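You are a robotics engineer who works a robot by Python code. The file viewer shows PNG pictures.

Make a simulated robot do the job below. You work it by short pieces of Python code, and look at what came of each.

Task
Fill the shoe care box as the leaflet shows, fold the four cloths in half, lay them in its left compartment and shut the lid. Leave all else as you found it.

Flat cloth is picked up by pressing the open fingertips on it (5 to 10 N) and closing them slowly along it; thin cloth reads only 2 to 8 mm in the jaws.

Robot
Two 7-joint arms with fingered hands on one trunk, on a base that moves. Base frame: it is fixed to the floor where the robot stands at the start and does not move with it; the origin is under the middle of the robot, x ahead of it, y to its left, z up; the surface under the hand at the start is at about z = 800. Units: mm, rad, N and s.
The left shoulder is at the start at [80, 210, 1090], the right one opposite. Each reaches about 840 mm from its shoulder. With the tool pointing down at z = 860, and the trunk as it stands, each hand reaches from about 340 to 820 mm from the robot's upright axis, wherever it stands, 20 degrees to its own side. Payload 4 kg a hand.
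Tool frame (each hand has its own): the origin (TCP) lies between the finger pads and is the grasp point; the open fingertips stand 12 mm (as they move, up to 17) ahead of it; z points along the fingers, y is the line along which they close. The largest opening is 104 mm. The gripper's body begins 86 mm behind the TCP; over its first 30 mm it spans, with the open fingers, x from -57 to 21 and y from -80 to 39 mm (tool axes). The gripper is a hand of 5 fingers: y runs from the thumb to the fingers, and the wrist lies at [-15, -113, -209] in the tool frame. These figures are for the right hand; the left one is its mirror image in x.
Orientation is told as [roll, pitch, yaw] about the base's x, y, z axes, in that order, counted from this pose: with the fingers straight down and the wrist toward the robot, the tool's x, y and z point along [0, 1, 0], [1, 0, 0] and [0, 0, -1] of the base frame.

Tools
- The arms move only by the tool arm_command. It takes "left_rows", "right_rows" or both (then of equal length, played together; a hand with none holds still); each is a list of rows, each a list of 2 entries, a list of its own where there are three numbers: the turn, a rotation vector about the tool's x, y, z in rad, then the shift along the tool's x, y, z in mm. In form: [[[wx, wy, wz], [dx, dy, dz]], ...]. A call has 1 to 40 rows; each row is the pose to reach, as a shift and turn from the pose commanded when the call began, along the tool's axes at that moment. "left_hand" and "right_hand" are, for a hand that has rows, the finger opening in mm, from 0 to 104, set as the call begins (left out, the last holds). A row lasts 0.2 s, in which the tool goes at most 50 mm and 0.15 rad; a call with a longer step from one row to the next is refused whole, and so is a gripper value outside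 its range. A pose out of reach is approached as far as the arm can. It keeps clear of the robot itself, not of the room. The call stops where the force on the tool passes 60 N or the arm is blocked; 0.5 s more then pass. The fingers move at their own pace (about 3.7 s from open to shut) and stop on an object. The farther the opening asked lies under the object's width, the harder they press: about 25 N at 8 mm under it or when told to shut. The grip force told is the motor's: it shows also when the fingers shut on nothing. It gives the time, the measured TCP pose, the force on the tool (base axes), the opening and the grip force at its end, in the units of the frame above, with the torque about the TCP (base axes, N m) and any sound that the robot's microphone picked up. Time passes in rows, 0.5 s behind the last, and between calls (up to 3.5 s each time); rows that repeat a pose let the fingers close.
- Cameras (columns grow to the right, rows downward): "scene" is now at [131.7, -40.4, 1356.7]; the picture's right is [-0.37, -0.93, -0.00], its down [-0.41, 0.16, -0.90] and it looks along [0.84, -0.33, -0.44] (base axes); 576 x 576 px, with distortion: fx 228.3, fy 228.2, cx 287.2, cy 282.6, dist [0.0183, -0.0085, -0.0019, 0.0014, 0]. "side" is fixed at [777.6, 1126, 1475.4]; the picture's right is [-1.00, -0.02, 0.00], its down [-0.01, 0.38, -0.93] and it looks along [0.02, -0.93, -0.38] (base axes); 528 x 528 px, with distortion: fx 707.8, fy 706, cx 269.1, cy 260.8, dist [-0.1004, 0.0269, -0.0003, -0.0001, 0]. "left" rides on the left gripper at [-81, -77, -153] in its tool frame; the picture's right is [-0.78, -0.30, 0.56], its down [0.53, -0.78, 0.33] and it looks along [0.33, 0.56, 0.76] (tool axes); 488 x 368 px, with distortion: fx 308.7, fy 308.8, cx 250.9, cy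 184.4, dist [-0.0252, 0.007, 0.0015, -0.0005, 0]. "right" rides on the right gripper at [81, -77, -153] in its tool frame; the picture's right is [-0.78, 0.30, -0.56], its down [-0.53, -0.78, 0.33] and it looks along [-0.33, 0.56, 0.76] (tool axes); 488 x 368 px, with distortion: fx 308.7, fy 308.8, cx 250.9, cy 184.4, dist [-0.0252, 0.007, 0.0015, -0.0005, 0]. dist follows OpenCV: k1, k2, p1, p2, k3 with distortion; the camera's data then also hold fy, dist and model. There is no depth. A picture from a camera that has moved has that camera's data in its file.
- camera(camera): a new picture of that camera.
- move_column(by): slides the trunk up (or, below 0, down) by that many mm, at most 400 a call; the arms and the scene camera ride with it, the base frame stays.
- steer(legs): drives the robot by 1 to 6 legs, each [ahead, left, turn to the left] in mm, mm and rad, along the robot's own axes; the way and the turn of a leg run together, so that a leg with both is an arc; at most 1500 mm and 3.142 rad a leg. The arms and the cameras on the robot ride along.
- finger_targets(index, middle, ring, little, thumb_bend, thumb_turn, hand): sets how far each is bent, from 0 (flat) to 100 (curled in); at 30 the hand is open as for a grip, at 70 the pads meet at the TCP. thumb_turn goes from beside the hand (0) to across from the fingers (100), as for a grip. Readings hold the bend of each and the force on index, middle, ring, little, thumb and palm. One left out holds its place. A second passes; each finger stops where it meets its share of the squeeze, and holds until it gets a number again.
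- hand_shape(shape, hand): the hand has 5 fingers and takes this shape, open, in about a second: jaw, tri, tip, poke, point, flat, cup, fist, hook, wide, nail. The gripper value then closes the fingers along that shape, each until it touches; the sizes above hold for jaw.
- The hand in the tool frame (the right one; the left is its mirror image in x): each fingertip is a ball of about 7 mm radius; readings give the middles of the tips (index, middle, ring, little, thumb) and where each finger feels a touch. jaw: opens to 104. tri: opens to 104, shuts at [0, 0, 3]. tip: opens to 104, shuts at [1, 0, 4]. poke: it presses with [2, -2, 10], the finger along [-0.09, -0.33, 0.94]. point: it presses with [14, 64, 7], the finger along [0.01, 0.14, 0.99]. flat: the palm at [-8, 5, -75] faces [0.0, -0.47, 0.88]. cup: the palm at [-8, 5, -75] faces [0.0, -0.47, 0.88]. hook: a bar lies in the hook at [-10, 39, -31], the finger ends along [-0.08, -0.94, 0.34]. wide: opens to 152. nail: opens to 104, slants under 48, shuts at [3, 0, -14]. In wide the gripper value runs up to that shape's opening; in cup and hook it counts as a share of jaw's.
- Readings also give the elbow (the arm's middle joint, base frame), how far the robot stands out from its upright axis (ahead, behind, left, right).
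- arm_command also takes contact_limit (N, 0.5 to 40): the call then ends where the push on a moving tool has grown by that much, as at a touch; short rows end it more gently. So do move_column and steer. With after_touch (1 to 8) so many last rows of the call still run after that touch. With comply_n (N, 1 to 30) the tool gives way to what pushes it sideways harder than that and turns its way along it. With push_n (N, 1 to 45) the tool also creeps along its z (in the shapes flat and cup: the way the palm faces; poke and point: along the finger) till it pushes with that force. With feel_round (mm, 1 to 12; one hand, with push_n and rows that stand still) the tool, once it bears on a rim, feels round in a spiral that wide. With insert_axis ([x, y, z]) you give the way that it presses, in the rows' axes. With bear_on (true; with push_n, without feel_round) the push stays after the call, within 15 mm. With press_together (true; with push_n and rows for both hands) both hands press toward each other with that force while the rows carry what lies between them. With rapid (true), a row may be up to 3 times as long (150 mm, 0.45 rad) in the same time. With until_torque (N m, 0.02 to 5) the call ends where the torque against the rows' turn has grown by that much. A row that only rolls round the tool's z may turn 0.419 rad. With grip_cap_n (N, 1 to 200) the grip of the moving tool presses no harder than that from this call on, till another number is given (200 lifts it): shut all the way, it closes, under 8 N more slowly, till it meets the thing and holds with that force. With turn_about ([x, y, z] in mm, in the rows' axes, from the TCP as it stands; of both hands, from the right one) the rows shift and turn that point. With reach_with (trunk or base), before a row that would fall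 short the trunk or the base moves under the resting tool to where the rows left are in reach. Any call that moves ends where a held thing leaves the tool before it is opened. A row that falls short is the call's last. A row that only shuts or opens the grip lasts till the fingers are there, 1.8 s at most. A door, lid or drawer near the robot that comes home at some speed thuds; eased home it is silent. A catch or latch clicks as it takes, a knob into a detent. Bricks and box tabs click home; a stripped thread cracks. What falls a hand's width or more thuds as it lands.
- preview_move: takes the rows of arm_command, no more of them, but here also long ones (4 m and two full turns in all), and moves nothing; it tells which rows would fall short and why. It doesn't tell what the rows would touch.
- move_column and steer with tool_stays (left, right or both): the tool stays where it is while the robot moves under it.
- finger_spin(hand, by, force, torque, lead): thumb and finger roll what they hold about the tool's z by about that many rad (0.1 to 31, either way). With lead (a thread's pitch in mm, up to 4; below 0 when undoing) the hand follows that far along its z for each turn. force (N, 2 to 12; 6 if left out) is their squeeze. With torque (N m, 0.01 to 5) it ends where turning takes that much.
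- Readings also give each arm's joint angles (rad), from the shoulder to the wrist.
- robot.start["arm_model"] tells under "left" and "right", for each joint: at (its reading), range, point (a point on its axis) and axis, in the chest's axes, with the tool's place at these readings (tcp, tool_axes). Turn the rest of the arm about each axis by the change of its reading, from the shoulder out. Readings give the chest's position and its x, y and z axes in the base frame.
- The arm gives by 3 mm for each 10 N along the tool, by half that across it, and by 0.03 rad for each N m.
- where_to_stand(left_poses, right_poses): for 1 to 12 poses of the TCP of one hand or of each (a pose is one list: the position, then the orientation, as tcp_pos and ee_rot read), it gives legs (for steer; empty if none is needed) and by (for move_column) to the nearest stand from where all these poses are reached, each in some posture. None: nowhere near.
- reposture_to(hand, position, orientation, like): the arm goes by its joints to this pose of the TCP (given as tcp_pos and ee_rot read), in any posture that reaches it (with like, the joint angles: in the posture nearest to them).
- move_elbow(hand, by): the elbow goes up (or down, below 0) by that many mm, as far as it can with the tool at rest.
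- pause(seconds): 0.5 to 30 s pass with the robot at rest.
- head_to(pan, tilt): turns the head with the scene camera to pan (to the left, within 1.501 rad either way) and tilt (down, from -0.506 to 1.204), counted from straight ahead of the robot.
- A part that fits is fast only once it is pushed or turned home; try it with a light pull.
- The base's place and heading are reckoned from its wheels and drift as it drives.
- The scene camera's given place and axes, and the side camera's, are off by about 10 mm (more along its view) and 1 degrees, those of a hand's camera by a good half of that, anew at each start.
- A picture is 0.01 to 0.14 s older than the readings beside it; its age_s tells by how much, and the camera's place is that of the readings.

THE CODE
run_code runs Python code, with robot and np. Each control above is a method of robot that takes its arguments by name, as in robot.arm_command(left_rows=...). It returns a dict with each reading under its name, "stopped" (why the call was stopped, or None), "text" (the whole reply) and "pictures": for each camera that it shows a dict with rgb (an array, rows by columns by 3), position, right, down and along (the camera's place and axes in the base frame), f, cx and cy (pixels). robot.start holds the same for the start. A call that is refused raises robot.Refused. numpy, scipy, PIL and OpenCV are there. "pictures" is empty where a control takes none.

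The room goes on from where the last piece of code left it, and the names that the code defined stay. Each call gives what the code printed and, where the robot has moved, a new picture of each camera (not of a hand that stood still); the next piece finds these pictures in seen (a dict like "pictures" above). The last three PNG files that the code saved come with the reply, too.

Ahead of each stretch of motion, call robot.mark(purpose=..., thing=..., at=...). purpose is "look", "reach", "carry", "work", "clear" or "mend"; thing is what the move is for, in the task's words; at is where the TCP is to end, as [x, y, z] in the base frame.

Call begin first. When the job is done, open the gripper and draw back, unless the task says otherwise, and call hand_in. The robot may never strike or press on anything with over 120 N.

Request:
begin()

```text
The code runs in /workdir/runs/start0.
clock: 0.0
left_tcp_pos: [493.6, -22.6, 1172.8]
left_ee_rot: [0.002, 0.002, 0.002]
left_wrist_force: [0.0, 0.0, 0.0]
left_ft_torque: [0.0, 0.0, 0.0]
left_opening: 103.6
left_grasp_force: 0.0
left_shape: jaw
left_bend: [30.0, 30.0, 30.0, 30.0, 30.0, 97.0]
left_finger forces: [0.0, 0.0, 0.1, 0.1, 0.0, 0.0]
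left_fingertips: [[-6.3, 58.3, 2.2], [11.3, 58.1, 3.5], [28.5, 59.6, 0.4], [43.4, 56.7, -18.8], [-1.1, -59.2, 1.6]]
left_joint angles: [0.016, 1.979, -0.969, 1.215, 1.1, -2.014, 1.021]
left_elbow: [360.0, 231.0, 1199.0]
right_tcp_pos: [463.9, -368.3, 1135.0]
right_ee_rot: [0.005, 0.004, 0.0]
right_wrist_force: [0.0, 0.0, 0.0]
right_ft_torque: [0.0, 0.0, 0.0]
right_opening: 103.6
right_grasp_force: 0.0
right_shape: jaw
right_bend: [30.0, 30.0, 30.0, 30.0, 30.0, 97.0]
right_finger forces: [0.0, 0.0, 0.1, 0.0, 0.0, 0.0]
right_fingertips: [[5.8, 57.8, 2.9], [-10.7, 59.3, 4.0], [-28.0, 59.1, -0.3], [-43.0, 57.9, -19.1], [0.4, -59.4, 1.7]]
right_joint angles: [1.239, 1.773, -0.777, 1.515, 1.532, -1.756, 0.326]
right_elbow: [163.0, -495.0, 1137.0]
trunk travel left (down, up): [-465.0, 375.0]
robot x, y, heading: [-5.3, -3.1, 0.003]
stands out: [570.0, 270.0, 300.0, 560.0]
chest position: [2.9, -1.4, 1090.4]
chest axes: [[1.0, 0.0, -0.0026], [0.0, 1.0, 0.0013], [0.0026, -0.0013, 1.0]]
head pan, tilt: [-0.375, 0.45]
at 0 s; pictures: scene, right, left, side
```

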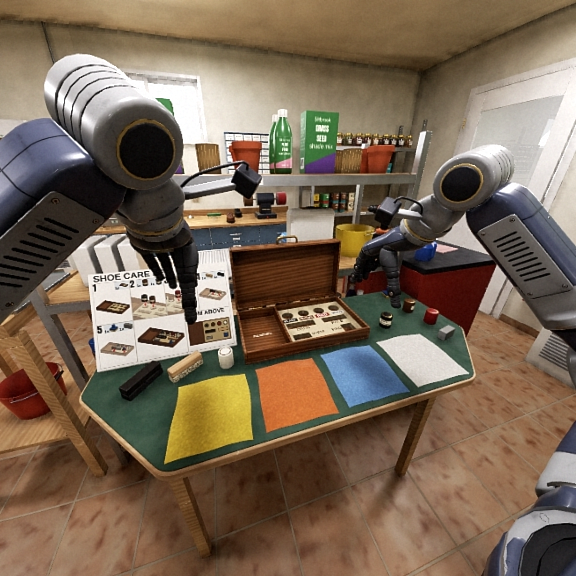

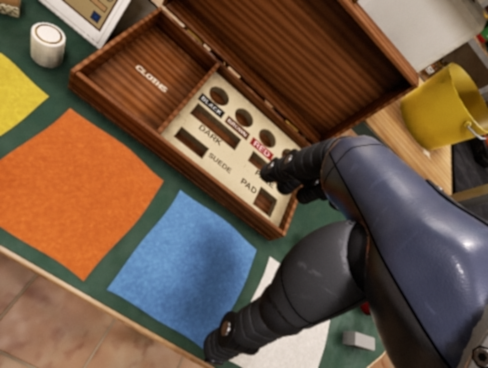

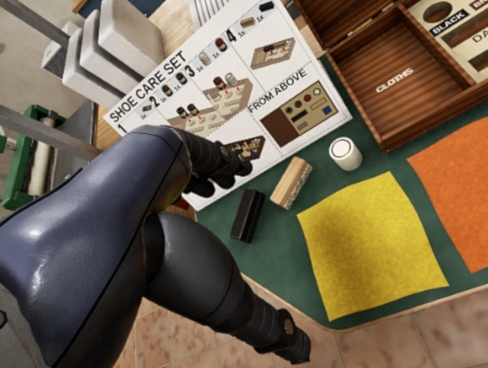

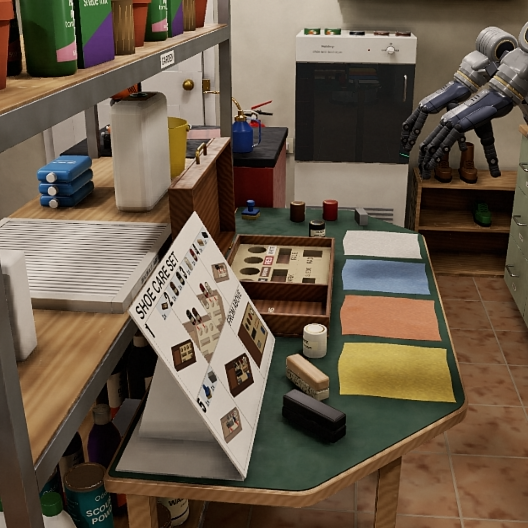

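```python
from PIL import Image
import cv2, os
print(os.getcwd(), os.listdir('.'))
print(robot.start.keys())
P=robot.start['pictures']
for k,v in P.items():
    print(k,{a:b for a,b in v.items() if a!='rgb'})
def crop(p,box,s,name):
    im=Image.fromarray(p['rgb'] if isinstance(p,dict) else p).crop(box)
    im=im.resize((int(im.width*s),int(im.height*s)),Image.LANCZOS); im.save(name); return im
crop(P['scene'],(80,240,260,400),6,'a.png')
crop(P['left'],(90,0,380,250),4,'b.png')
crop(P['scene'],(220,230,480,400),4.5,'c.png')
print(robot.start['arm_model'])
```

```text
/workdir/runs/start0 ['now.json', '.link', '.new', '.mark', '.shown', 'printed.txt', 'pics']
dict_keys(['stopped', 'text', 'clock', 'left_tcp_pos', 'left_ee_rot', 'left_wrist_force', 'left_ft_torque', 'left_opening', 'left_grasp_force', 'left_shape', 'left_bend', 'left_finger forces', 'left_fingertips', 'left_joint angles', 'left_elbow', 'right_tcp_pos', 'right_ee_rot', 'right_wrist_force', 'right_ft_torque', 'right_opening', 'right_grasp_force', 'right_shape', 'right_bend', 'right_finger forces', 'right_fingertips', 'right_joint angles', 'right_elbow', 'trunk travel left (down, up)', 'robot x, y, heading', 'stands out', 'chest position', 'chest axes', 'head pan, tilt', 'pictures', 'arm_model'])
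scene {'position': array([ 131.7,  -40.4, 1356.7]), 'right': array([-3.663e-01, -9.305e-01, -3.000e-04]), 'down': array([-0.4076,  0.1607, -0.8989]), 'along': array([ 0.8365, -0.3292, -0.4382]), 'f': 228.3, 'cx': 287.2, 'cy': 282.6, 'fy': 228.2, 'dist': array([ 0.0183, -0.0085, -0.0019,  0.0014,  0.    ]), 'model': 'radial', 'age_s': 0.039}
right {'position': array([ 387.3, -287.4, 1288.7]), 'right': array([ 0.2977, -0.7794,  0.5514]), 'down': array([-0.7777, -0.533 , -0.3334]), 'along': array([ 0.5537, -0.3296, -0.7647]), 'f': 308.7, 'cx': 250.9, 'cy': 184.4, 'fy': 308.8, 'dist': array([-0.0252,  0.007 ,  0.0015, -0.0005,  0.    ]), 'model': 'radial', 'age_s': 0.04}
left {'position': array([ 417. , -103.7, 1325.3]), 'right': array([-0.2953, -0.7752, -0.5585]), 'down': array([-0.7781,  0.5344, -0.3301]), 'along': array([ 0.5543,  0.3371, -0.7611]), 'f': 308.7, 'cx': 250.9, 'cy': 184.4, 'fy': 308.8, 'dist': array([-0.0252,  0.007 ,  0.0015, -0.0005,  0.    ]), 'model': 'radial', 'age_s': 0.029}
side {'position': array([ 777.6, 1126. , 1475.4]), 'right': array([-0.9998, -0.0215,  0.    ]), 'down': array([-0.0081,  0.3762, -0.9265]), 'along': array([ 0.0199, -0.9263, -0.3762]), 'f': 707.8, 'cx': 269.1, 'cy': 260.8, 'fy': 706.0, 'dist': array([-1.004e-01,  2.690e-02, -3.000e-04, -1.000e-04,  0.000e+00]), 'model': 'radial', 'age_s': 0.07}
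{'left': {'at': [0.01484, 1.97973, -0.96831, 1.21475, 1.09886, -2.01376, 1.02049], 'range': [[-1.8675, 1.8675], [-1.15192, 2.16421], [-2.56563, 2.56563], [0.03491, 2.56563], [-2.86234, 2.86234], [-2.00713, 2.00713], [-3.00197, 3.00197]], 'point': [[77.0, 211.5, 70.0], [77.2, 211.4, 0.0], [159.6, 212.7, 36.0], [356.4, 232.2, 109.6], [349.1, 152.3, 166.0], [373.3, -4.7, 293.9], [415.6, -4.7, 238.2]], 'axis': [[-0.0026, 0.0013, 1.0], [0.0149, -0.9999, 0.0013], [-0.9164, -0.0142, -0.4], [0.338, -0.5627, -0.7544], [-0.1185, 0.7697, -0.6273], [-0.678, -0.5243, -0.5152], [-0.6047, -0.0008, 0.7965]], 'slides': [False, False, False, False, False, False, False], 'tcp': [487.5, -19.6, 85.1], 'tool_axes': [[-0.0018, 1.0, -0.0003], [1.0, 0.0018, 0.0036], [0.0036, -0.0003, -1.0]]}, 'right': {'at': [1.23918, 1.77291, -0.77702, 1.51547, 1.5317, -1.75632, 0.32585], 'range': [[-1.8675, 1.8675], [-1.15192, 2.16421], [-2.56563, 2.56563], [0.03491, 2.56563], [-2.86234, 2.86234], [-2.00713, 2.00713], [-3.00197, 3.00197]], 'point': [[77.0, -208.5, 70.6], [77.2, -208.6, 0.6], [105.8, -291.9, 18.8], [160.4, -493.7, 47.4], [215.3, -444.8, 112.3], [344.1, -381.0, 257.1], [386.3, -380.8, 201.2]], 'axis': [[0.0026, -0.0013, -1.0], [-0.9455, -0.3255, -0.002], [0.3184, -0.926, 0.2028], [-0.7217, -0.0981, 0.6852], [0.6313, 0.3126, 0.7097], [0.2554, -0.9479, 0.1903], [0.6033, 0.0024, -0.7975]], 'slides': [False, False, False, False, False, False, False], 'tcp': [458.0, -365.3, 48.1], 'tool_axes': [[-0.0001, 1.0, 0.003], [1.0, 0.0001, 0.0018], [0.0018, 0.003, -1.0]]}}
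at 0 s; pictures: a.png, b.png, c.png
```

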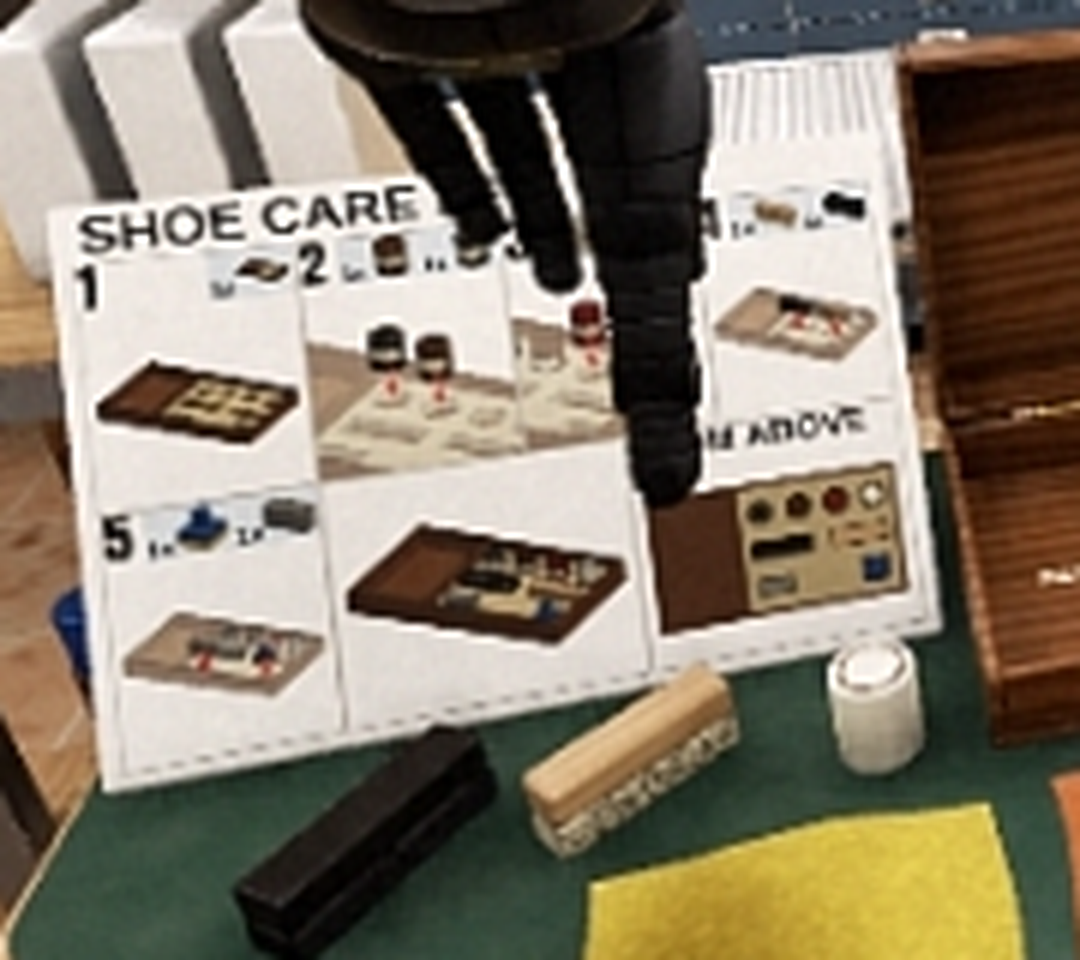

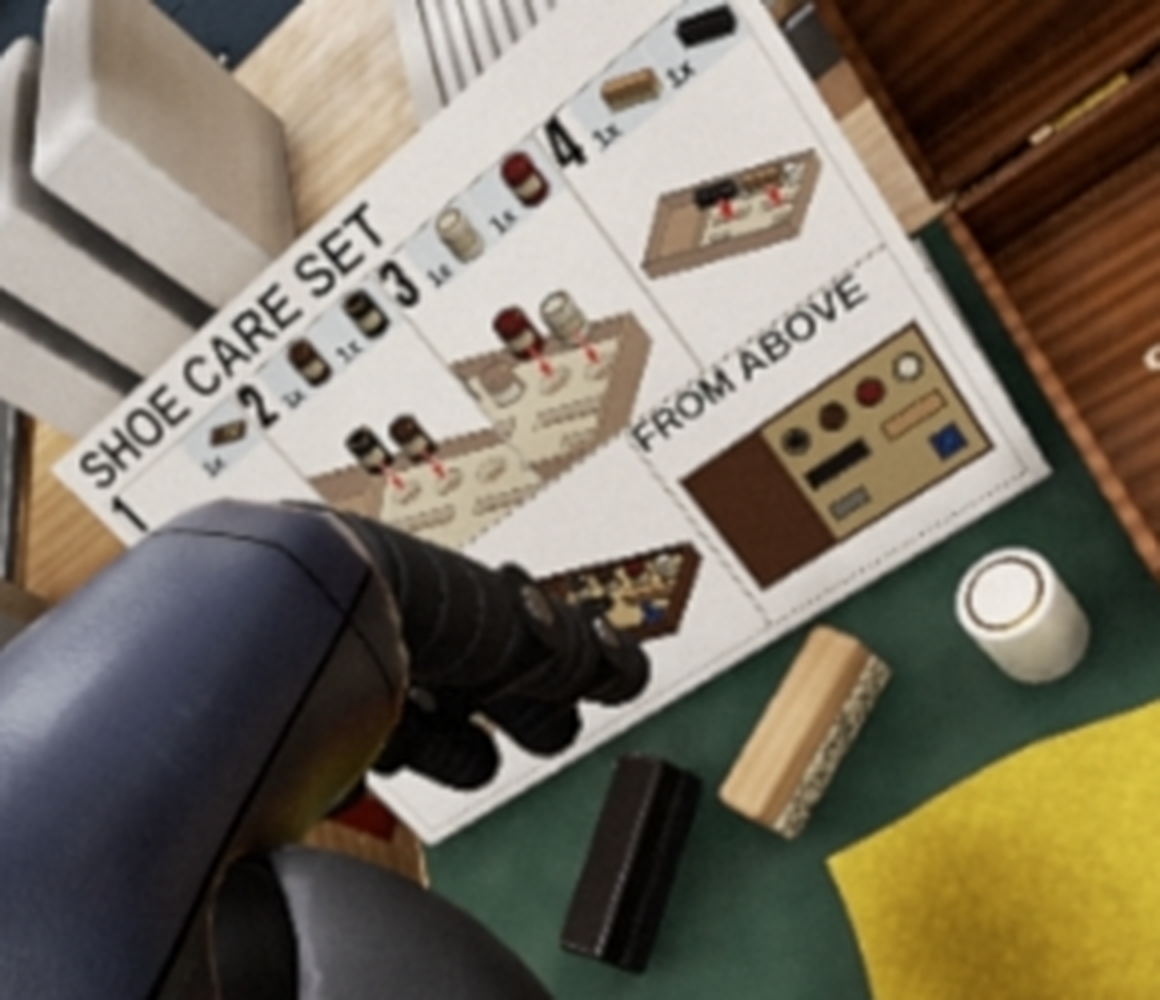

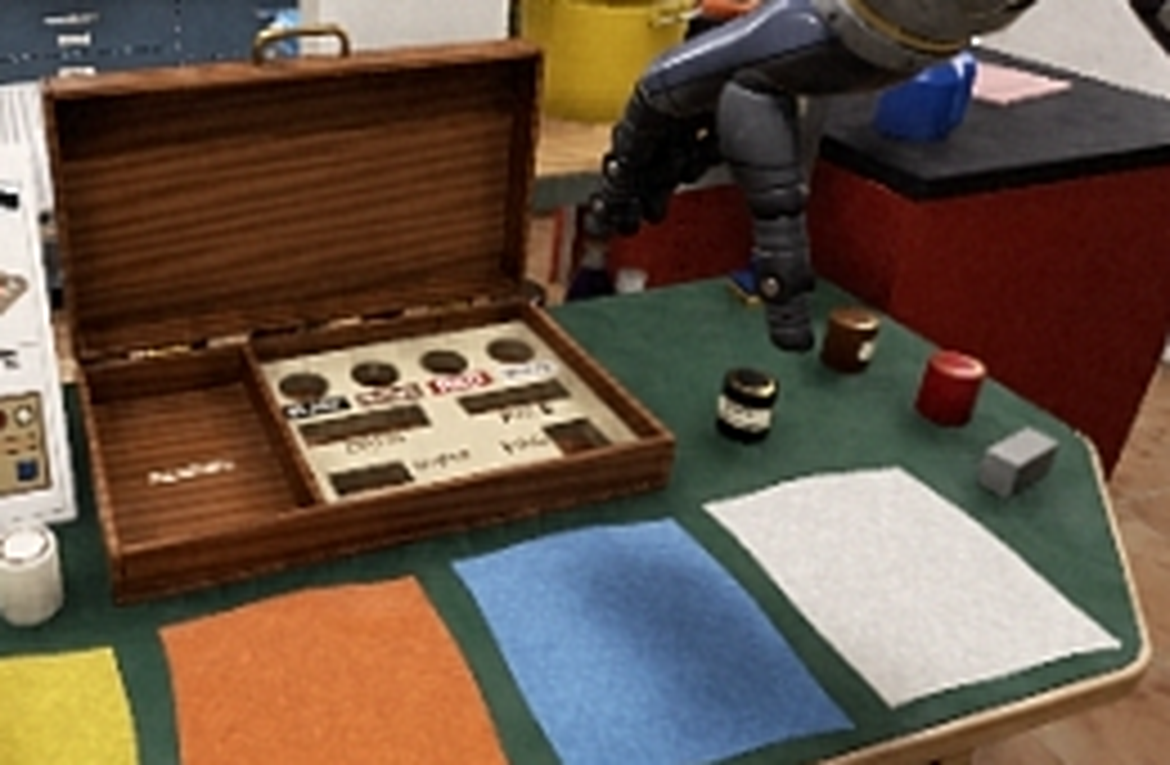

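```python
crop(P['side'],(200,180,440,360),5,'a.png')
crop(P['right'],(50,0,330,260),4,'b.png')
crop(P['side'],(100,200,480,500),3,'c.png')
print(robot.start['text'][:3000])
print([m for m in dir(robot) if not m.startswith('_')])
```

```text
clock: 0.0
left_tcp_pos: [493.6, -22.6, 1172.8]
left_ee_rot: [0.002, 0.002, 0.002]
left_wrist_force: [0.0, 0.0, 0.0]
left_ft_torque: [0.0, 0.0, 0.0]
left_opening: 103.6
left_grasp_force: 0.0
left_shape: jaw
left_bend: [30.0, 30.0, 30.0, 30.0, 30.0, 97.0]
left_finger forces: [0.0, 0.0, 0.1, 0.1, 0.0, 0.0]
left_fingertips: [[-6.3, 58.3, 2.2], [11.3, 58.1, 3.5], [28.5, 59.6, 0.4], [43.4, 56.7, -18.8], [-1.1, -59.2, 1.6]]
left_joint angles: [0.016, 1.979, -0.969, 1.215, 1.1, -2.014, 1.021]
left_elbow: [360.0, 231.0, 1199.0]
right_tcp_pos: [463.9, -368.3, 1135.0]
right_ee_rot: [0.005, 0.004, 0.0]
right_wrist_force: [0.0, 0.0, 0.0]
right_ft_torque: [0.0, 0.0, 0.0]
right_opening: 103.6
right_grasp_force: 0.0
right_shape: jaw
right_bend: [30.0, 30.0, 30.0, 30.0, 30.0, 97.0]
right_finger forces: [0.0, 0.0, 0.1, 0.0, 0.0, 0.0]
right_fingertips: [[5.8, 57.8, 2.9], [-10.7, 59.3, 4.0], [-28.0, 59.1, -0.3], [-43.0, 57.9, -19.1], [0.4, -59.4, 1.7]]
right_joint angles: [1.239, 1.773, -0.777, 1.515, 1.532, -1.756, 0.326]
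right_elbow: [163.0, -495.0, 1137.0]
trunk travel left (down, up): [-465.0, 375.0]
robot x, y, heading: [-5.3, -3.1, 0.003]
stands out: [570.0, 270.0, 300.0, 560.0]
chest position: [2.9, -1.4, 1090.4]
chest axes: [[1.0, 0.0, -0.0026], [0.0, 1.0, 0.0013], [0.0026, -0.0013, 1.0]]
head pan, tilt: [-0.375, 0.45]
['Refused', 'start']
at 0 s; pictures: a.png, b.png, c.png
```

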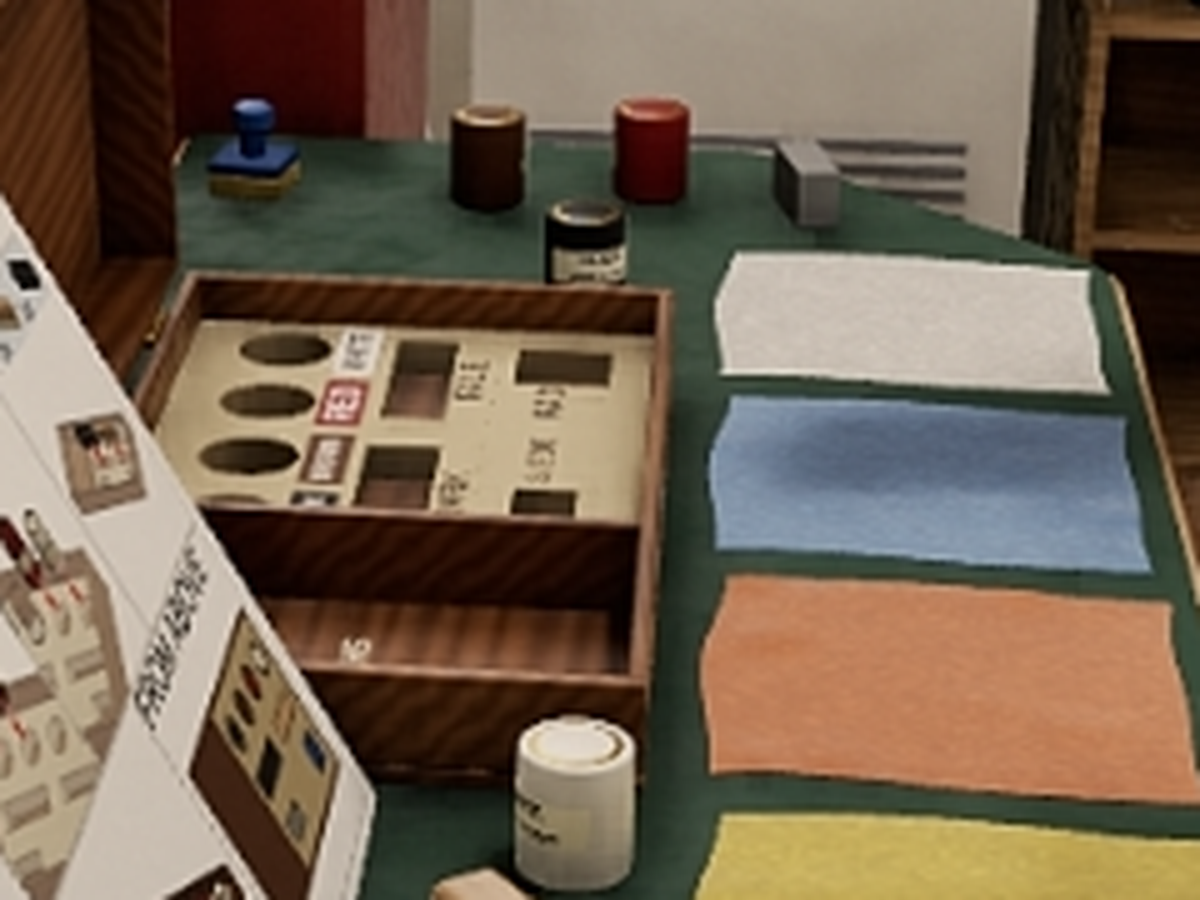

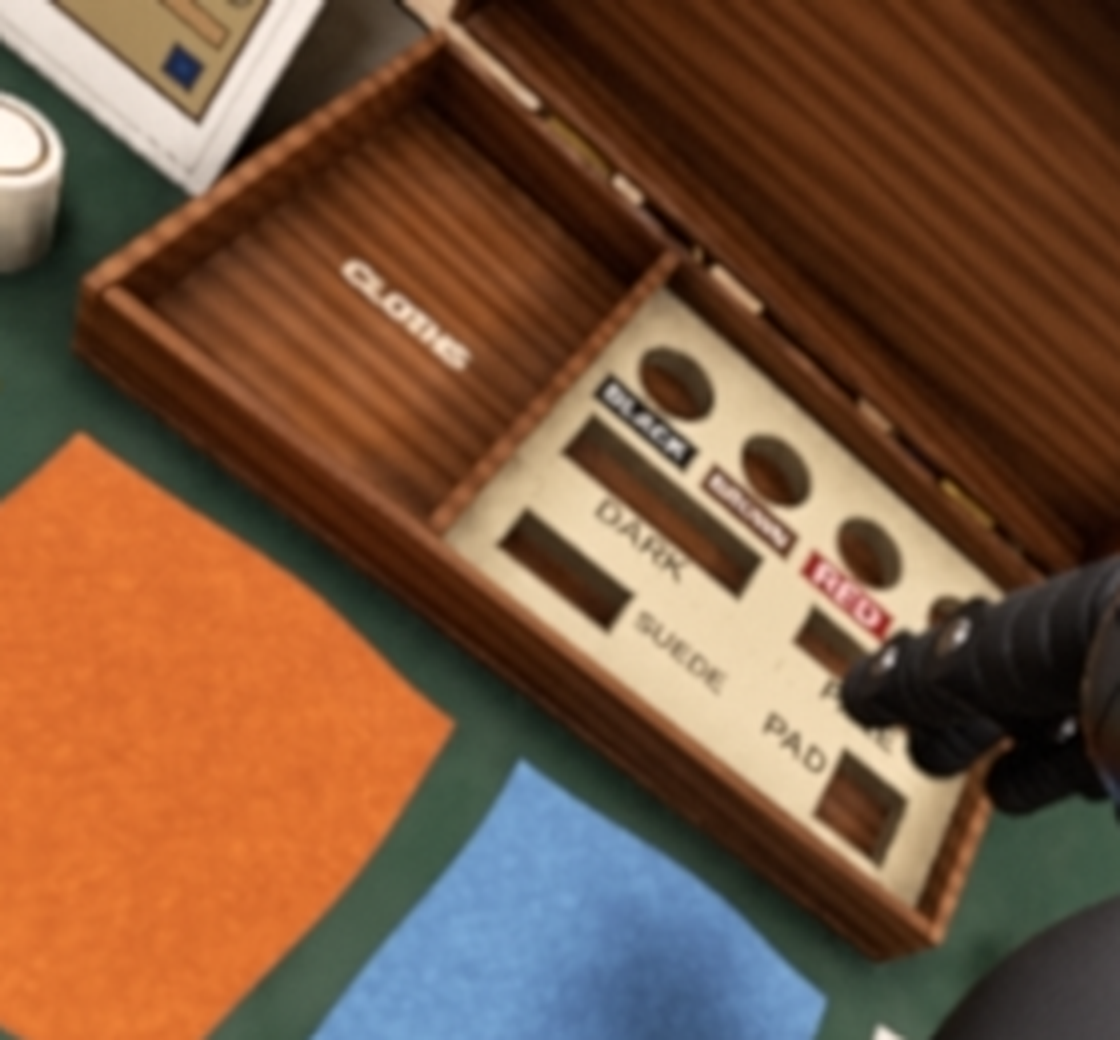

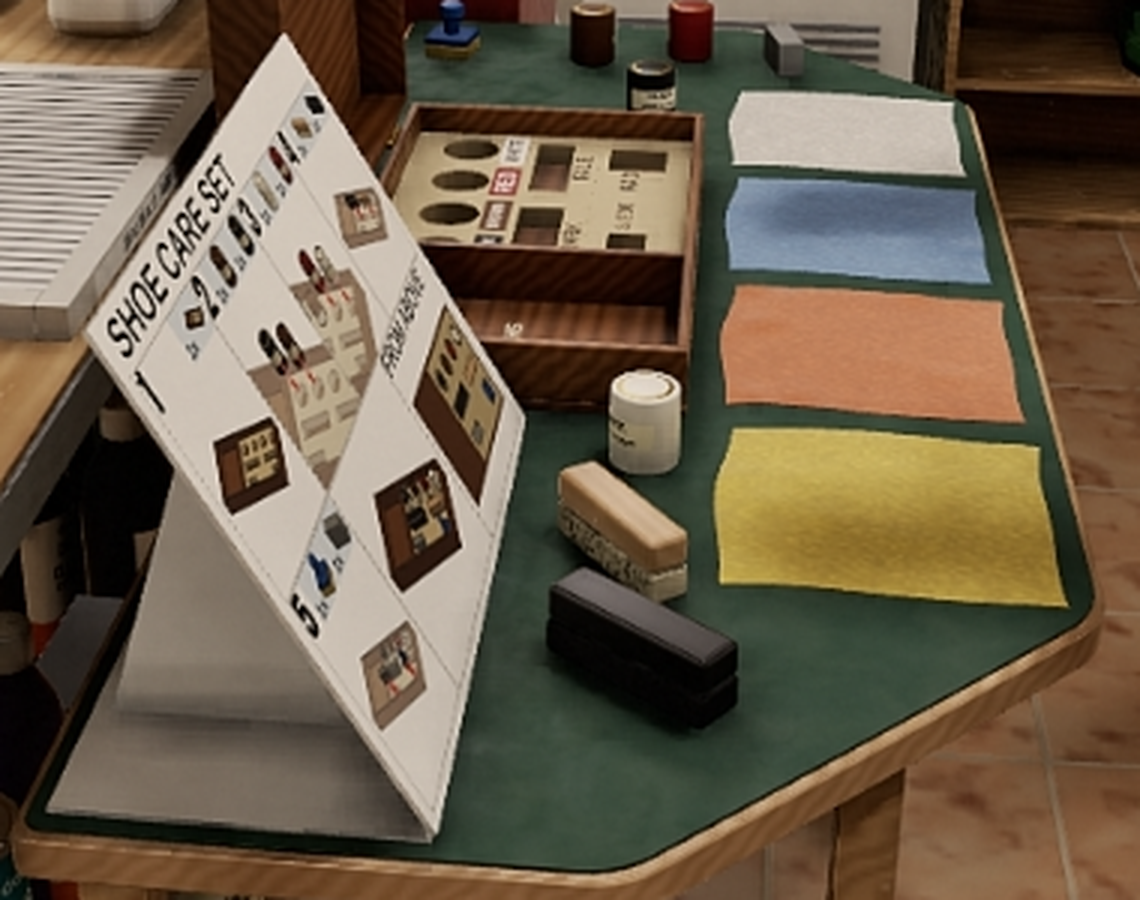

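```python
from scipy.spatial.transform import Rotation as Rot
from scipy.optimize import least_squares
from PIL import ImageDraw
np.set_printoptions(precision=1,suppress=True,linewidth=160)
def camR(c):
    M=np.array([c['right'],c['down'],c['along']],float)
    u,s,vt=np.linalg.svd(M); return u@vt
def K(c): return np.array([[c['f'],0,c['cx']],[0,c['fy'],c['cy']],[0,0,1.]])
def proj(c,X):
    X=np.asarray(X,float); sh=X.shape[:-1]
    Y=(X.reshape(-1,3)-c['position'])@camR(c).T
    x=Y[:,0]/Y[:,2]; y=Y[:,1]/Y[:,2]; r2=x*x+y*y
    k1,k2,p1,p2,k3=c['dist']
    d=1+k1*r2+k2*r2*r2+k3*r2**3
    xd=x*d+2*p1*x*y+p2*(r2+2*x*x); yd=y*d+p1*(r2+2*y*y)+2*p2*x*y
    o=np.stack([c['f']*xd+c['cx'],c['fy']*yd+c['cy']],-1)
    o[(Y[:,2]<=0)|(r2>4)]=-1e4
    return o.reshape(sh+(2,))
def ray(c,uv):
    p=cv2.undistortPointsIter(np.array([[uv]],float),K(c),np.array(c['dist'],float),None,None,(3,50,1e-10))[0,0]
    d=camR(c).T@np.array([p[0],p[1],1.]); return d/np.linalg.norm(d)
def onz(c,uv,z):
    d=ray(c,uv); t=(z-c['position'][2])/d[2]; return c['position']+t*d
def tri(obs):
    A=np.zeros((3,3));b=np.zeros(3)
    for c,uv in obs:
        d=ray(c,uv); M=np.eye(3)-np.outer(d,d); A+=M; b+=M@c['position']
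    X=np.linalg.solve(A,b)
    return X,[np.round(proj(c,X)-uv,1) for c,uv in obs]
def top(c,z,xr,yr,s,name=None,grid=50):
    xs=np.arange(xr[1],xr[0],-1/s); ys=np.arange(yr[1],yr[0],-1/s)
    X,Y=np.meshgrid(xs,ys,indexing='ij')
    uv=proj(c,np.stack([X,Y,np.full_like(X,z)],-1)).astype(np.float32)
    im=cv2.remap(np.ascontiguousarray(c['rgb']),uv[...,0],uv[...,1],cv2.INTER_CUBIC)
    im=Image.fromarray(im)
    if grid:
        d=ImageDraw.Draw(im,'RGBA')
        for x in range(int(np.ceil(xr[0]/grid))*grid,int(xr[1])+1,grid):
            r=(xr[1]-x)*s; d.line([(0,r),(im.width,r)],fill=(0,255,255,70)); d.text((2,r),str(x),fill=(255,255,0,255))
        for y in range(int(np.ceil(yr[0]/grid))*grid,int(yr[1])+1,grid):
            q=(yr[1]-y)*s; d.line([(q,0),(q,im.height)],fill=(0,255,255,70)); d.text((q+2,2),str(y),fill=(255,255,0,255))
    if name: im.save(name)
    return im
top(P['scene'],800,(350,1050),(-800,400),1.2,'a.png')
top(P['side'],800,(350,1050),(-800,400),1.2,'b.png')
a=np.array(top(P['left'],800,(350,1050),(-800,400),1.2)); b=np.array(top(P['right'],800,(350,1050),(-800,400),1.2))
a[:,560:]=b[:,560:]; Image.fromarray(a).save('c.png')
```

```text
at 0 s; pictures: a.png, b.png, c.png
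```

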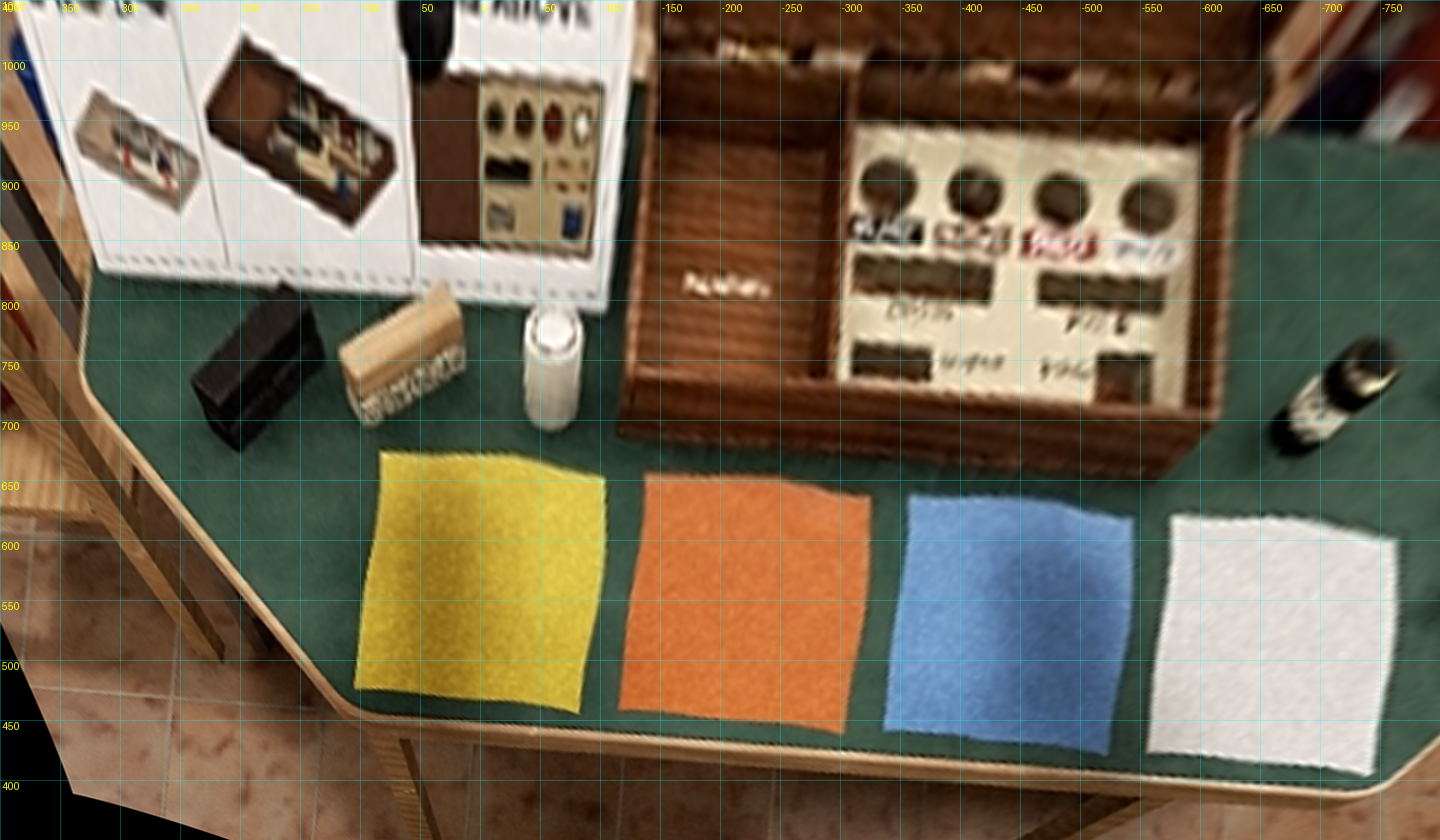

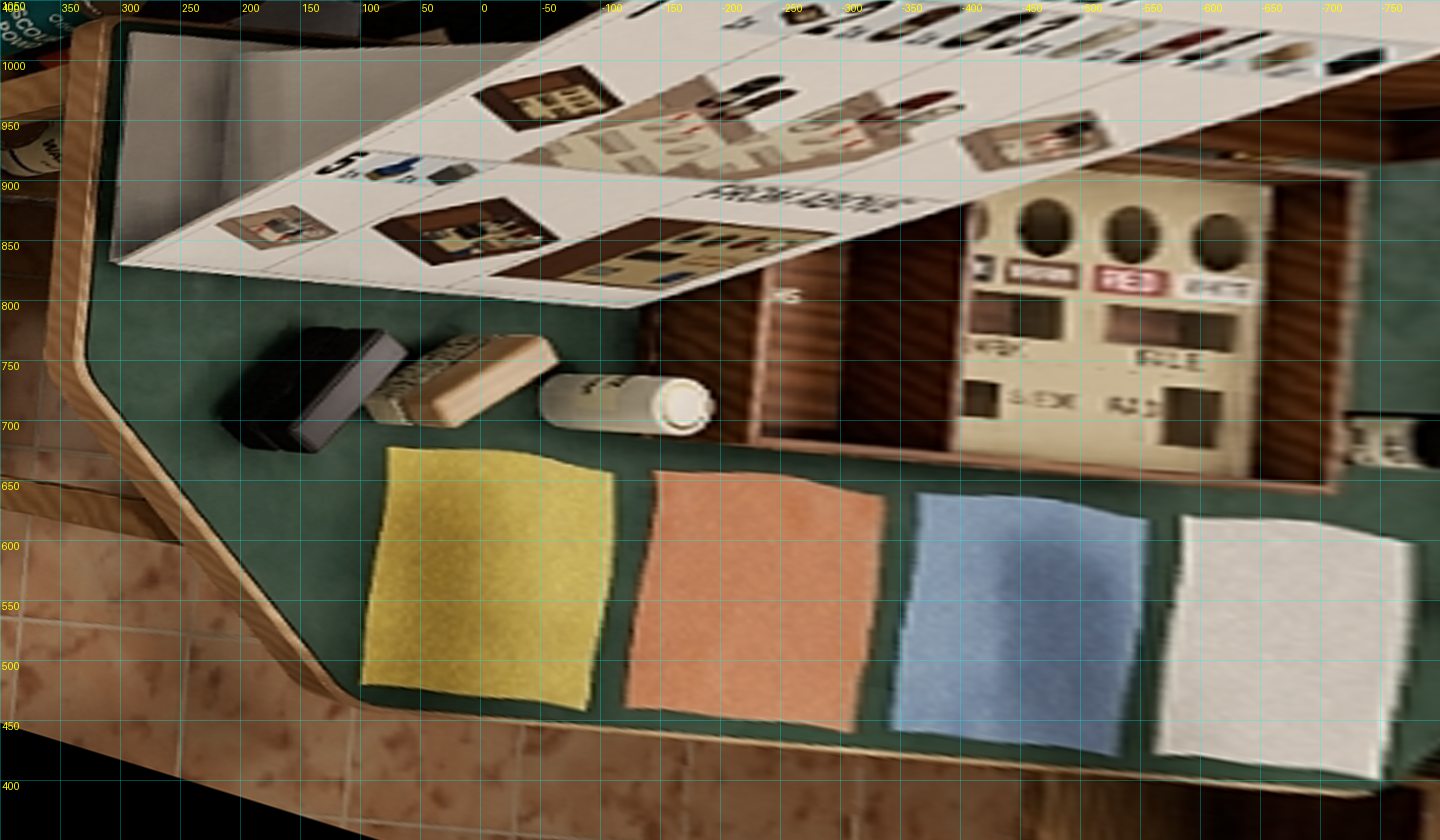

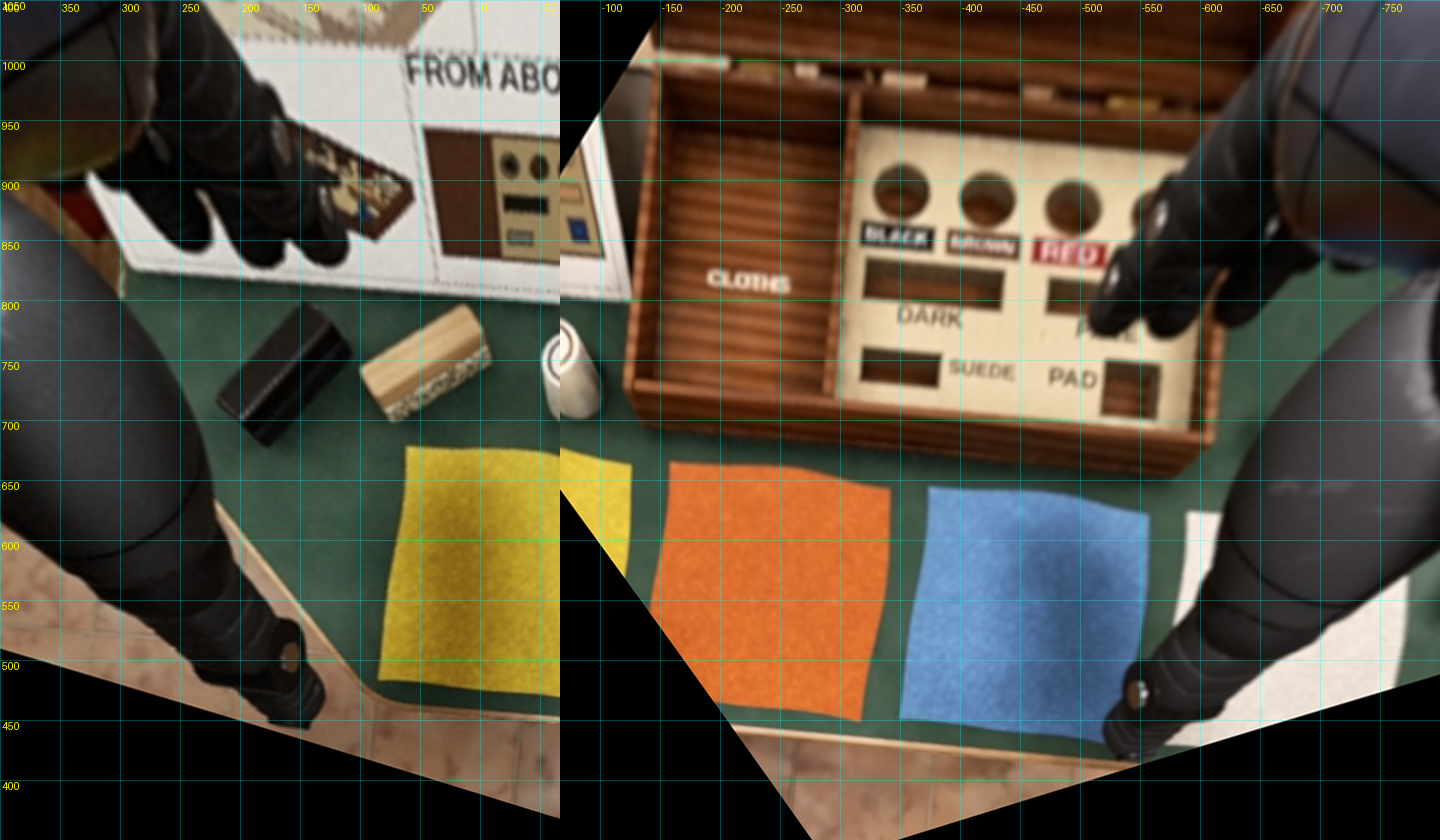

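```python
def zoom(p,box,s,name=None,step=10,pts=None,lines=None,gain=1.0,gamma=1.0):
    rgb=p['rgb'] if isinstance(p,dict) else p
    x0,y0,x1,y1=box
    xs=(np.arange(int((x1-x0)*s))+.5)/s+x0; ys=(np.arange(int((y1-y0)*s))+.5)/s+y0
    X,Y=np.meshgrid(xs,ys)
    im=cv2.remap(np.ascontiguousarray(rgb),X.astype(np.float32),Y.astype(np.float32),cv2.INTER_CUBIC)
    if gain!=1 or gamma!=1: im=(255*np.clip(im/255.*gain,0,1)**gamma).astype(np.uint8)
    im=Image.fromarray(im); d=ImageDraw.Draw(im,'RGBA')
    if step:
        for x in range(int(np.ceil(x0/step))*step,int(x1)+1,step):
            d.line([((x-x0)*s,0),((x-x0)*s,im.height)],fill=(0,255,255,45)); d.text(((x-x0)*s+2,2),str(x),fill=(255,255,0,255))
        for y in range(int(np.ceil(y0/step))*step,int(y1)+1,step):
            d.line([(0,(y-y0)*s),(im.width,(y-y0)*s)],fill=(0,255,255,45)); d.text((2,(y-y0)*s+1),str(y),fill=(255,255,0,255))
    if pts is not None:
        for u,v in np.asarray(pts).reshape(-1,2):
            a,b=(u-x0)*s-.5,(v-y0)*s-.5; d.ellipse([a-2,b-2,a+2,b+2],fill=(255,0,255,255))
    if lines is not None:
        for L in lines:
            L=np.asarray(L); 
            if (L<-5000).any(): continue
            d.line([((u-x0)*s-.5,(v-y0)*s-.5) for u,v in L],fill=(0,255,0,220),width=1)
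    if name: im.save(name)
    return im
# cloth corners from the top views (px in top view -> image px), refined below
def tv(c,px,py,z=800,xr=(350,1050),yr=(-800,400),s=1.2): return proj(c,np.array([xr[1]-py/s,yr[1]-px/s,z]))
init={'scene':{'Yfl':(380,452),'Yfr':(605,478),'Ynl':(355,687),'Ynr':(579,714),'Ofl':(645,474),'Ofr':(871,496),'Onl':(618,709),'Onr':(844,734),'Bfl':(909,495),'Bfr':(1134,519),'Bnl':(884,730),'Bnr':(1107,755),'Wfl':(1172,515),'Wfr':(1398,540),'Wnl':(1146,751),'Wnr':(1372,776)},
'side':{'Yfl':(388,448),'Yfr':(614,473),'Ynl':(361,684),'Ynr':(587,711),'Ofl':(654,471),'Ofr':(885,496),'Onl':(625,707),'Onr':(853,733),'Bfl':(918,493),'Bfr':(1147,519),'Bnl':(890,730),'Bnr':(1119,756),'Wfl':(1183,515),'Wfr':(1413,543),'Wnl':(1155,753),'Wnr':(1383,780)},
'left':{'Yfl':(406,446),'Ynl':(378,680)},
'right':{'Yfr':(631,464),'Ofl':(670,462),'Ofr':(891,490),'Onr':(861,721),'Bfl':(928,486),'Bfr':(1149,514),'Bnl':(900,719),'Wfl':(1187,511)}}
O={k:{n:tv(P[k],*v) for n,v in d.items()} for k,d in init.items()}
zoom(P['left'],(280,0,488,340),4,'a.png',pts=list(O['left'].values()))
zoom(P['right'],(0,0,400,368),3.2,'b.png',pts=list(O['right'].values()),step=20)
zoom(P['scene'],(220,230,380,375),8,'c.png',pts=list(O['scene'].values()))
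```

```text
at 0 s; pictures: a.png, b.png, c.png
```

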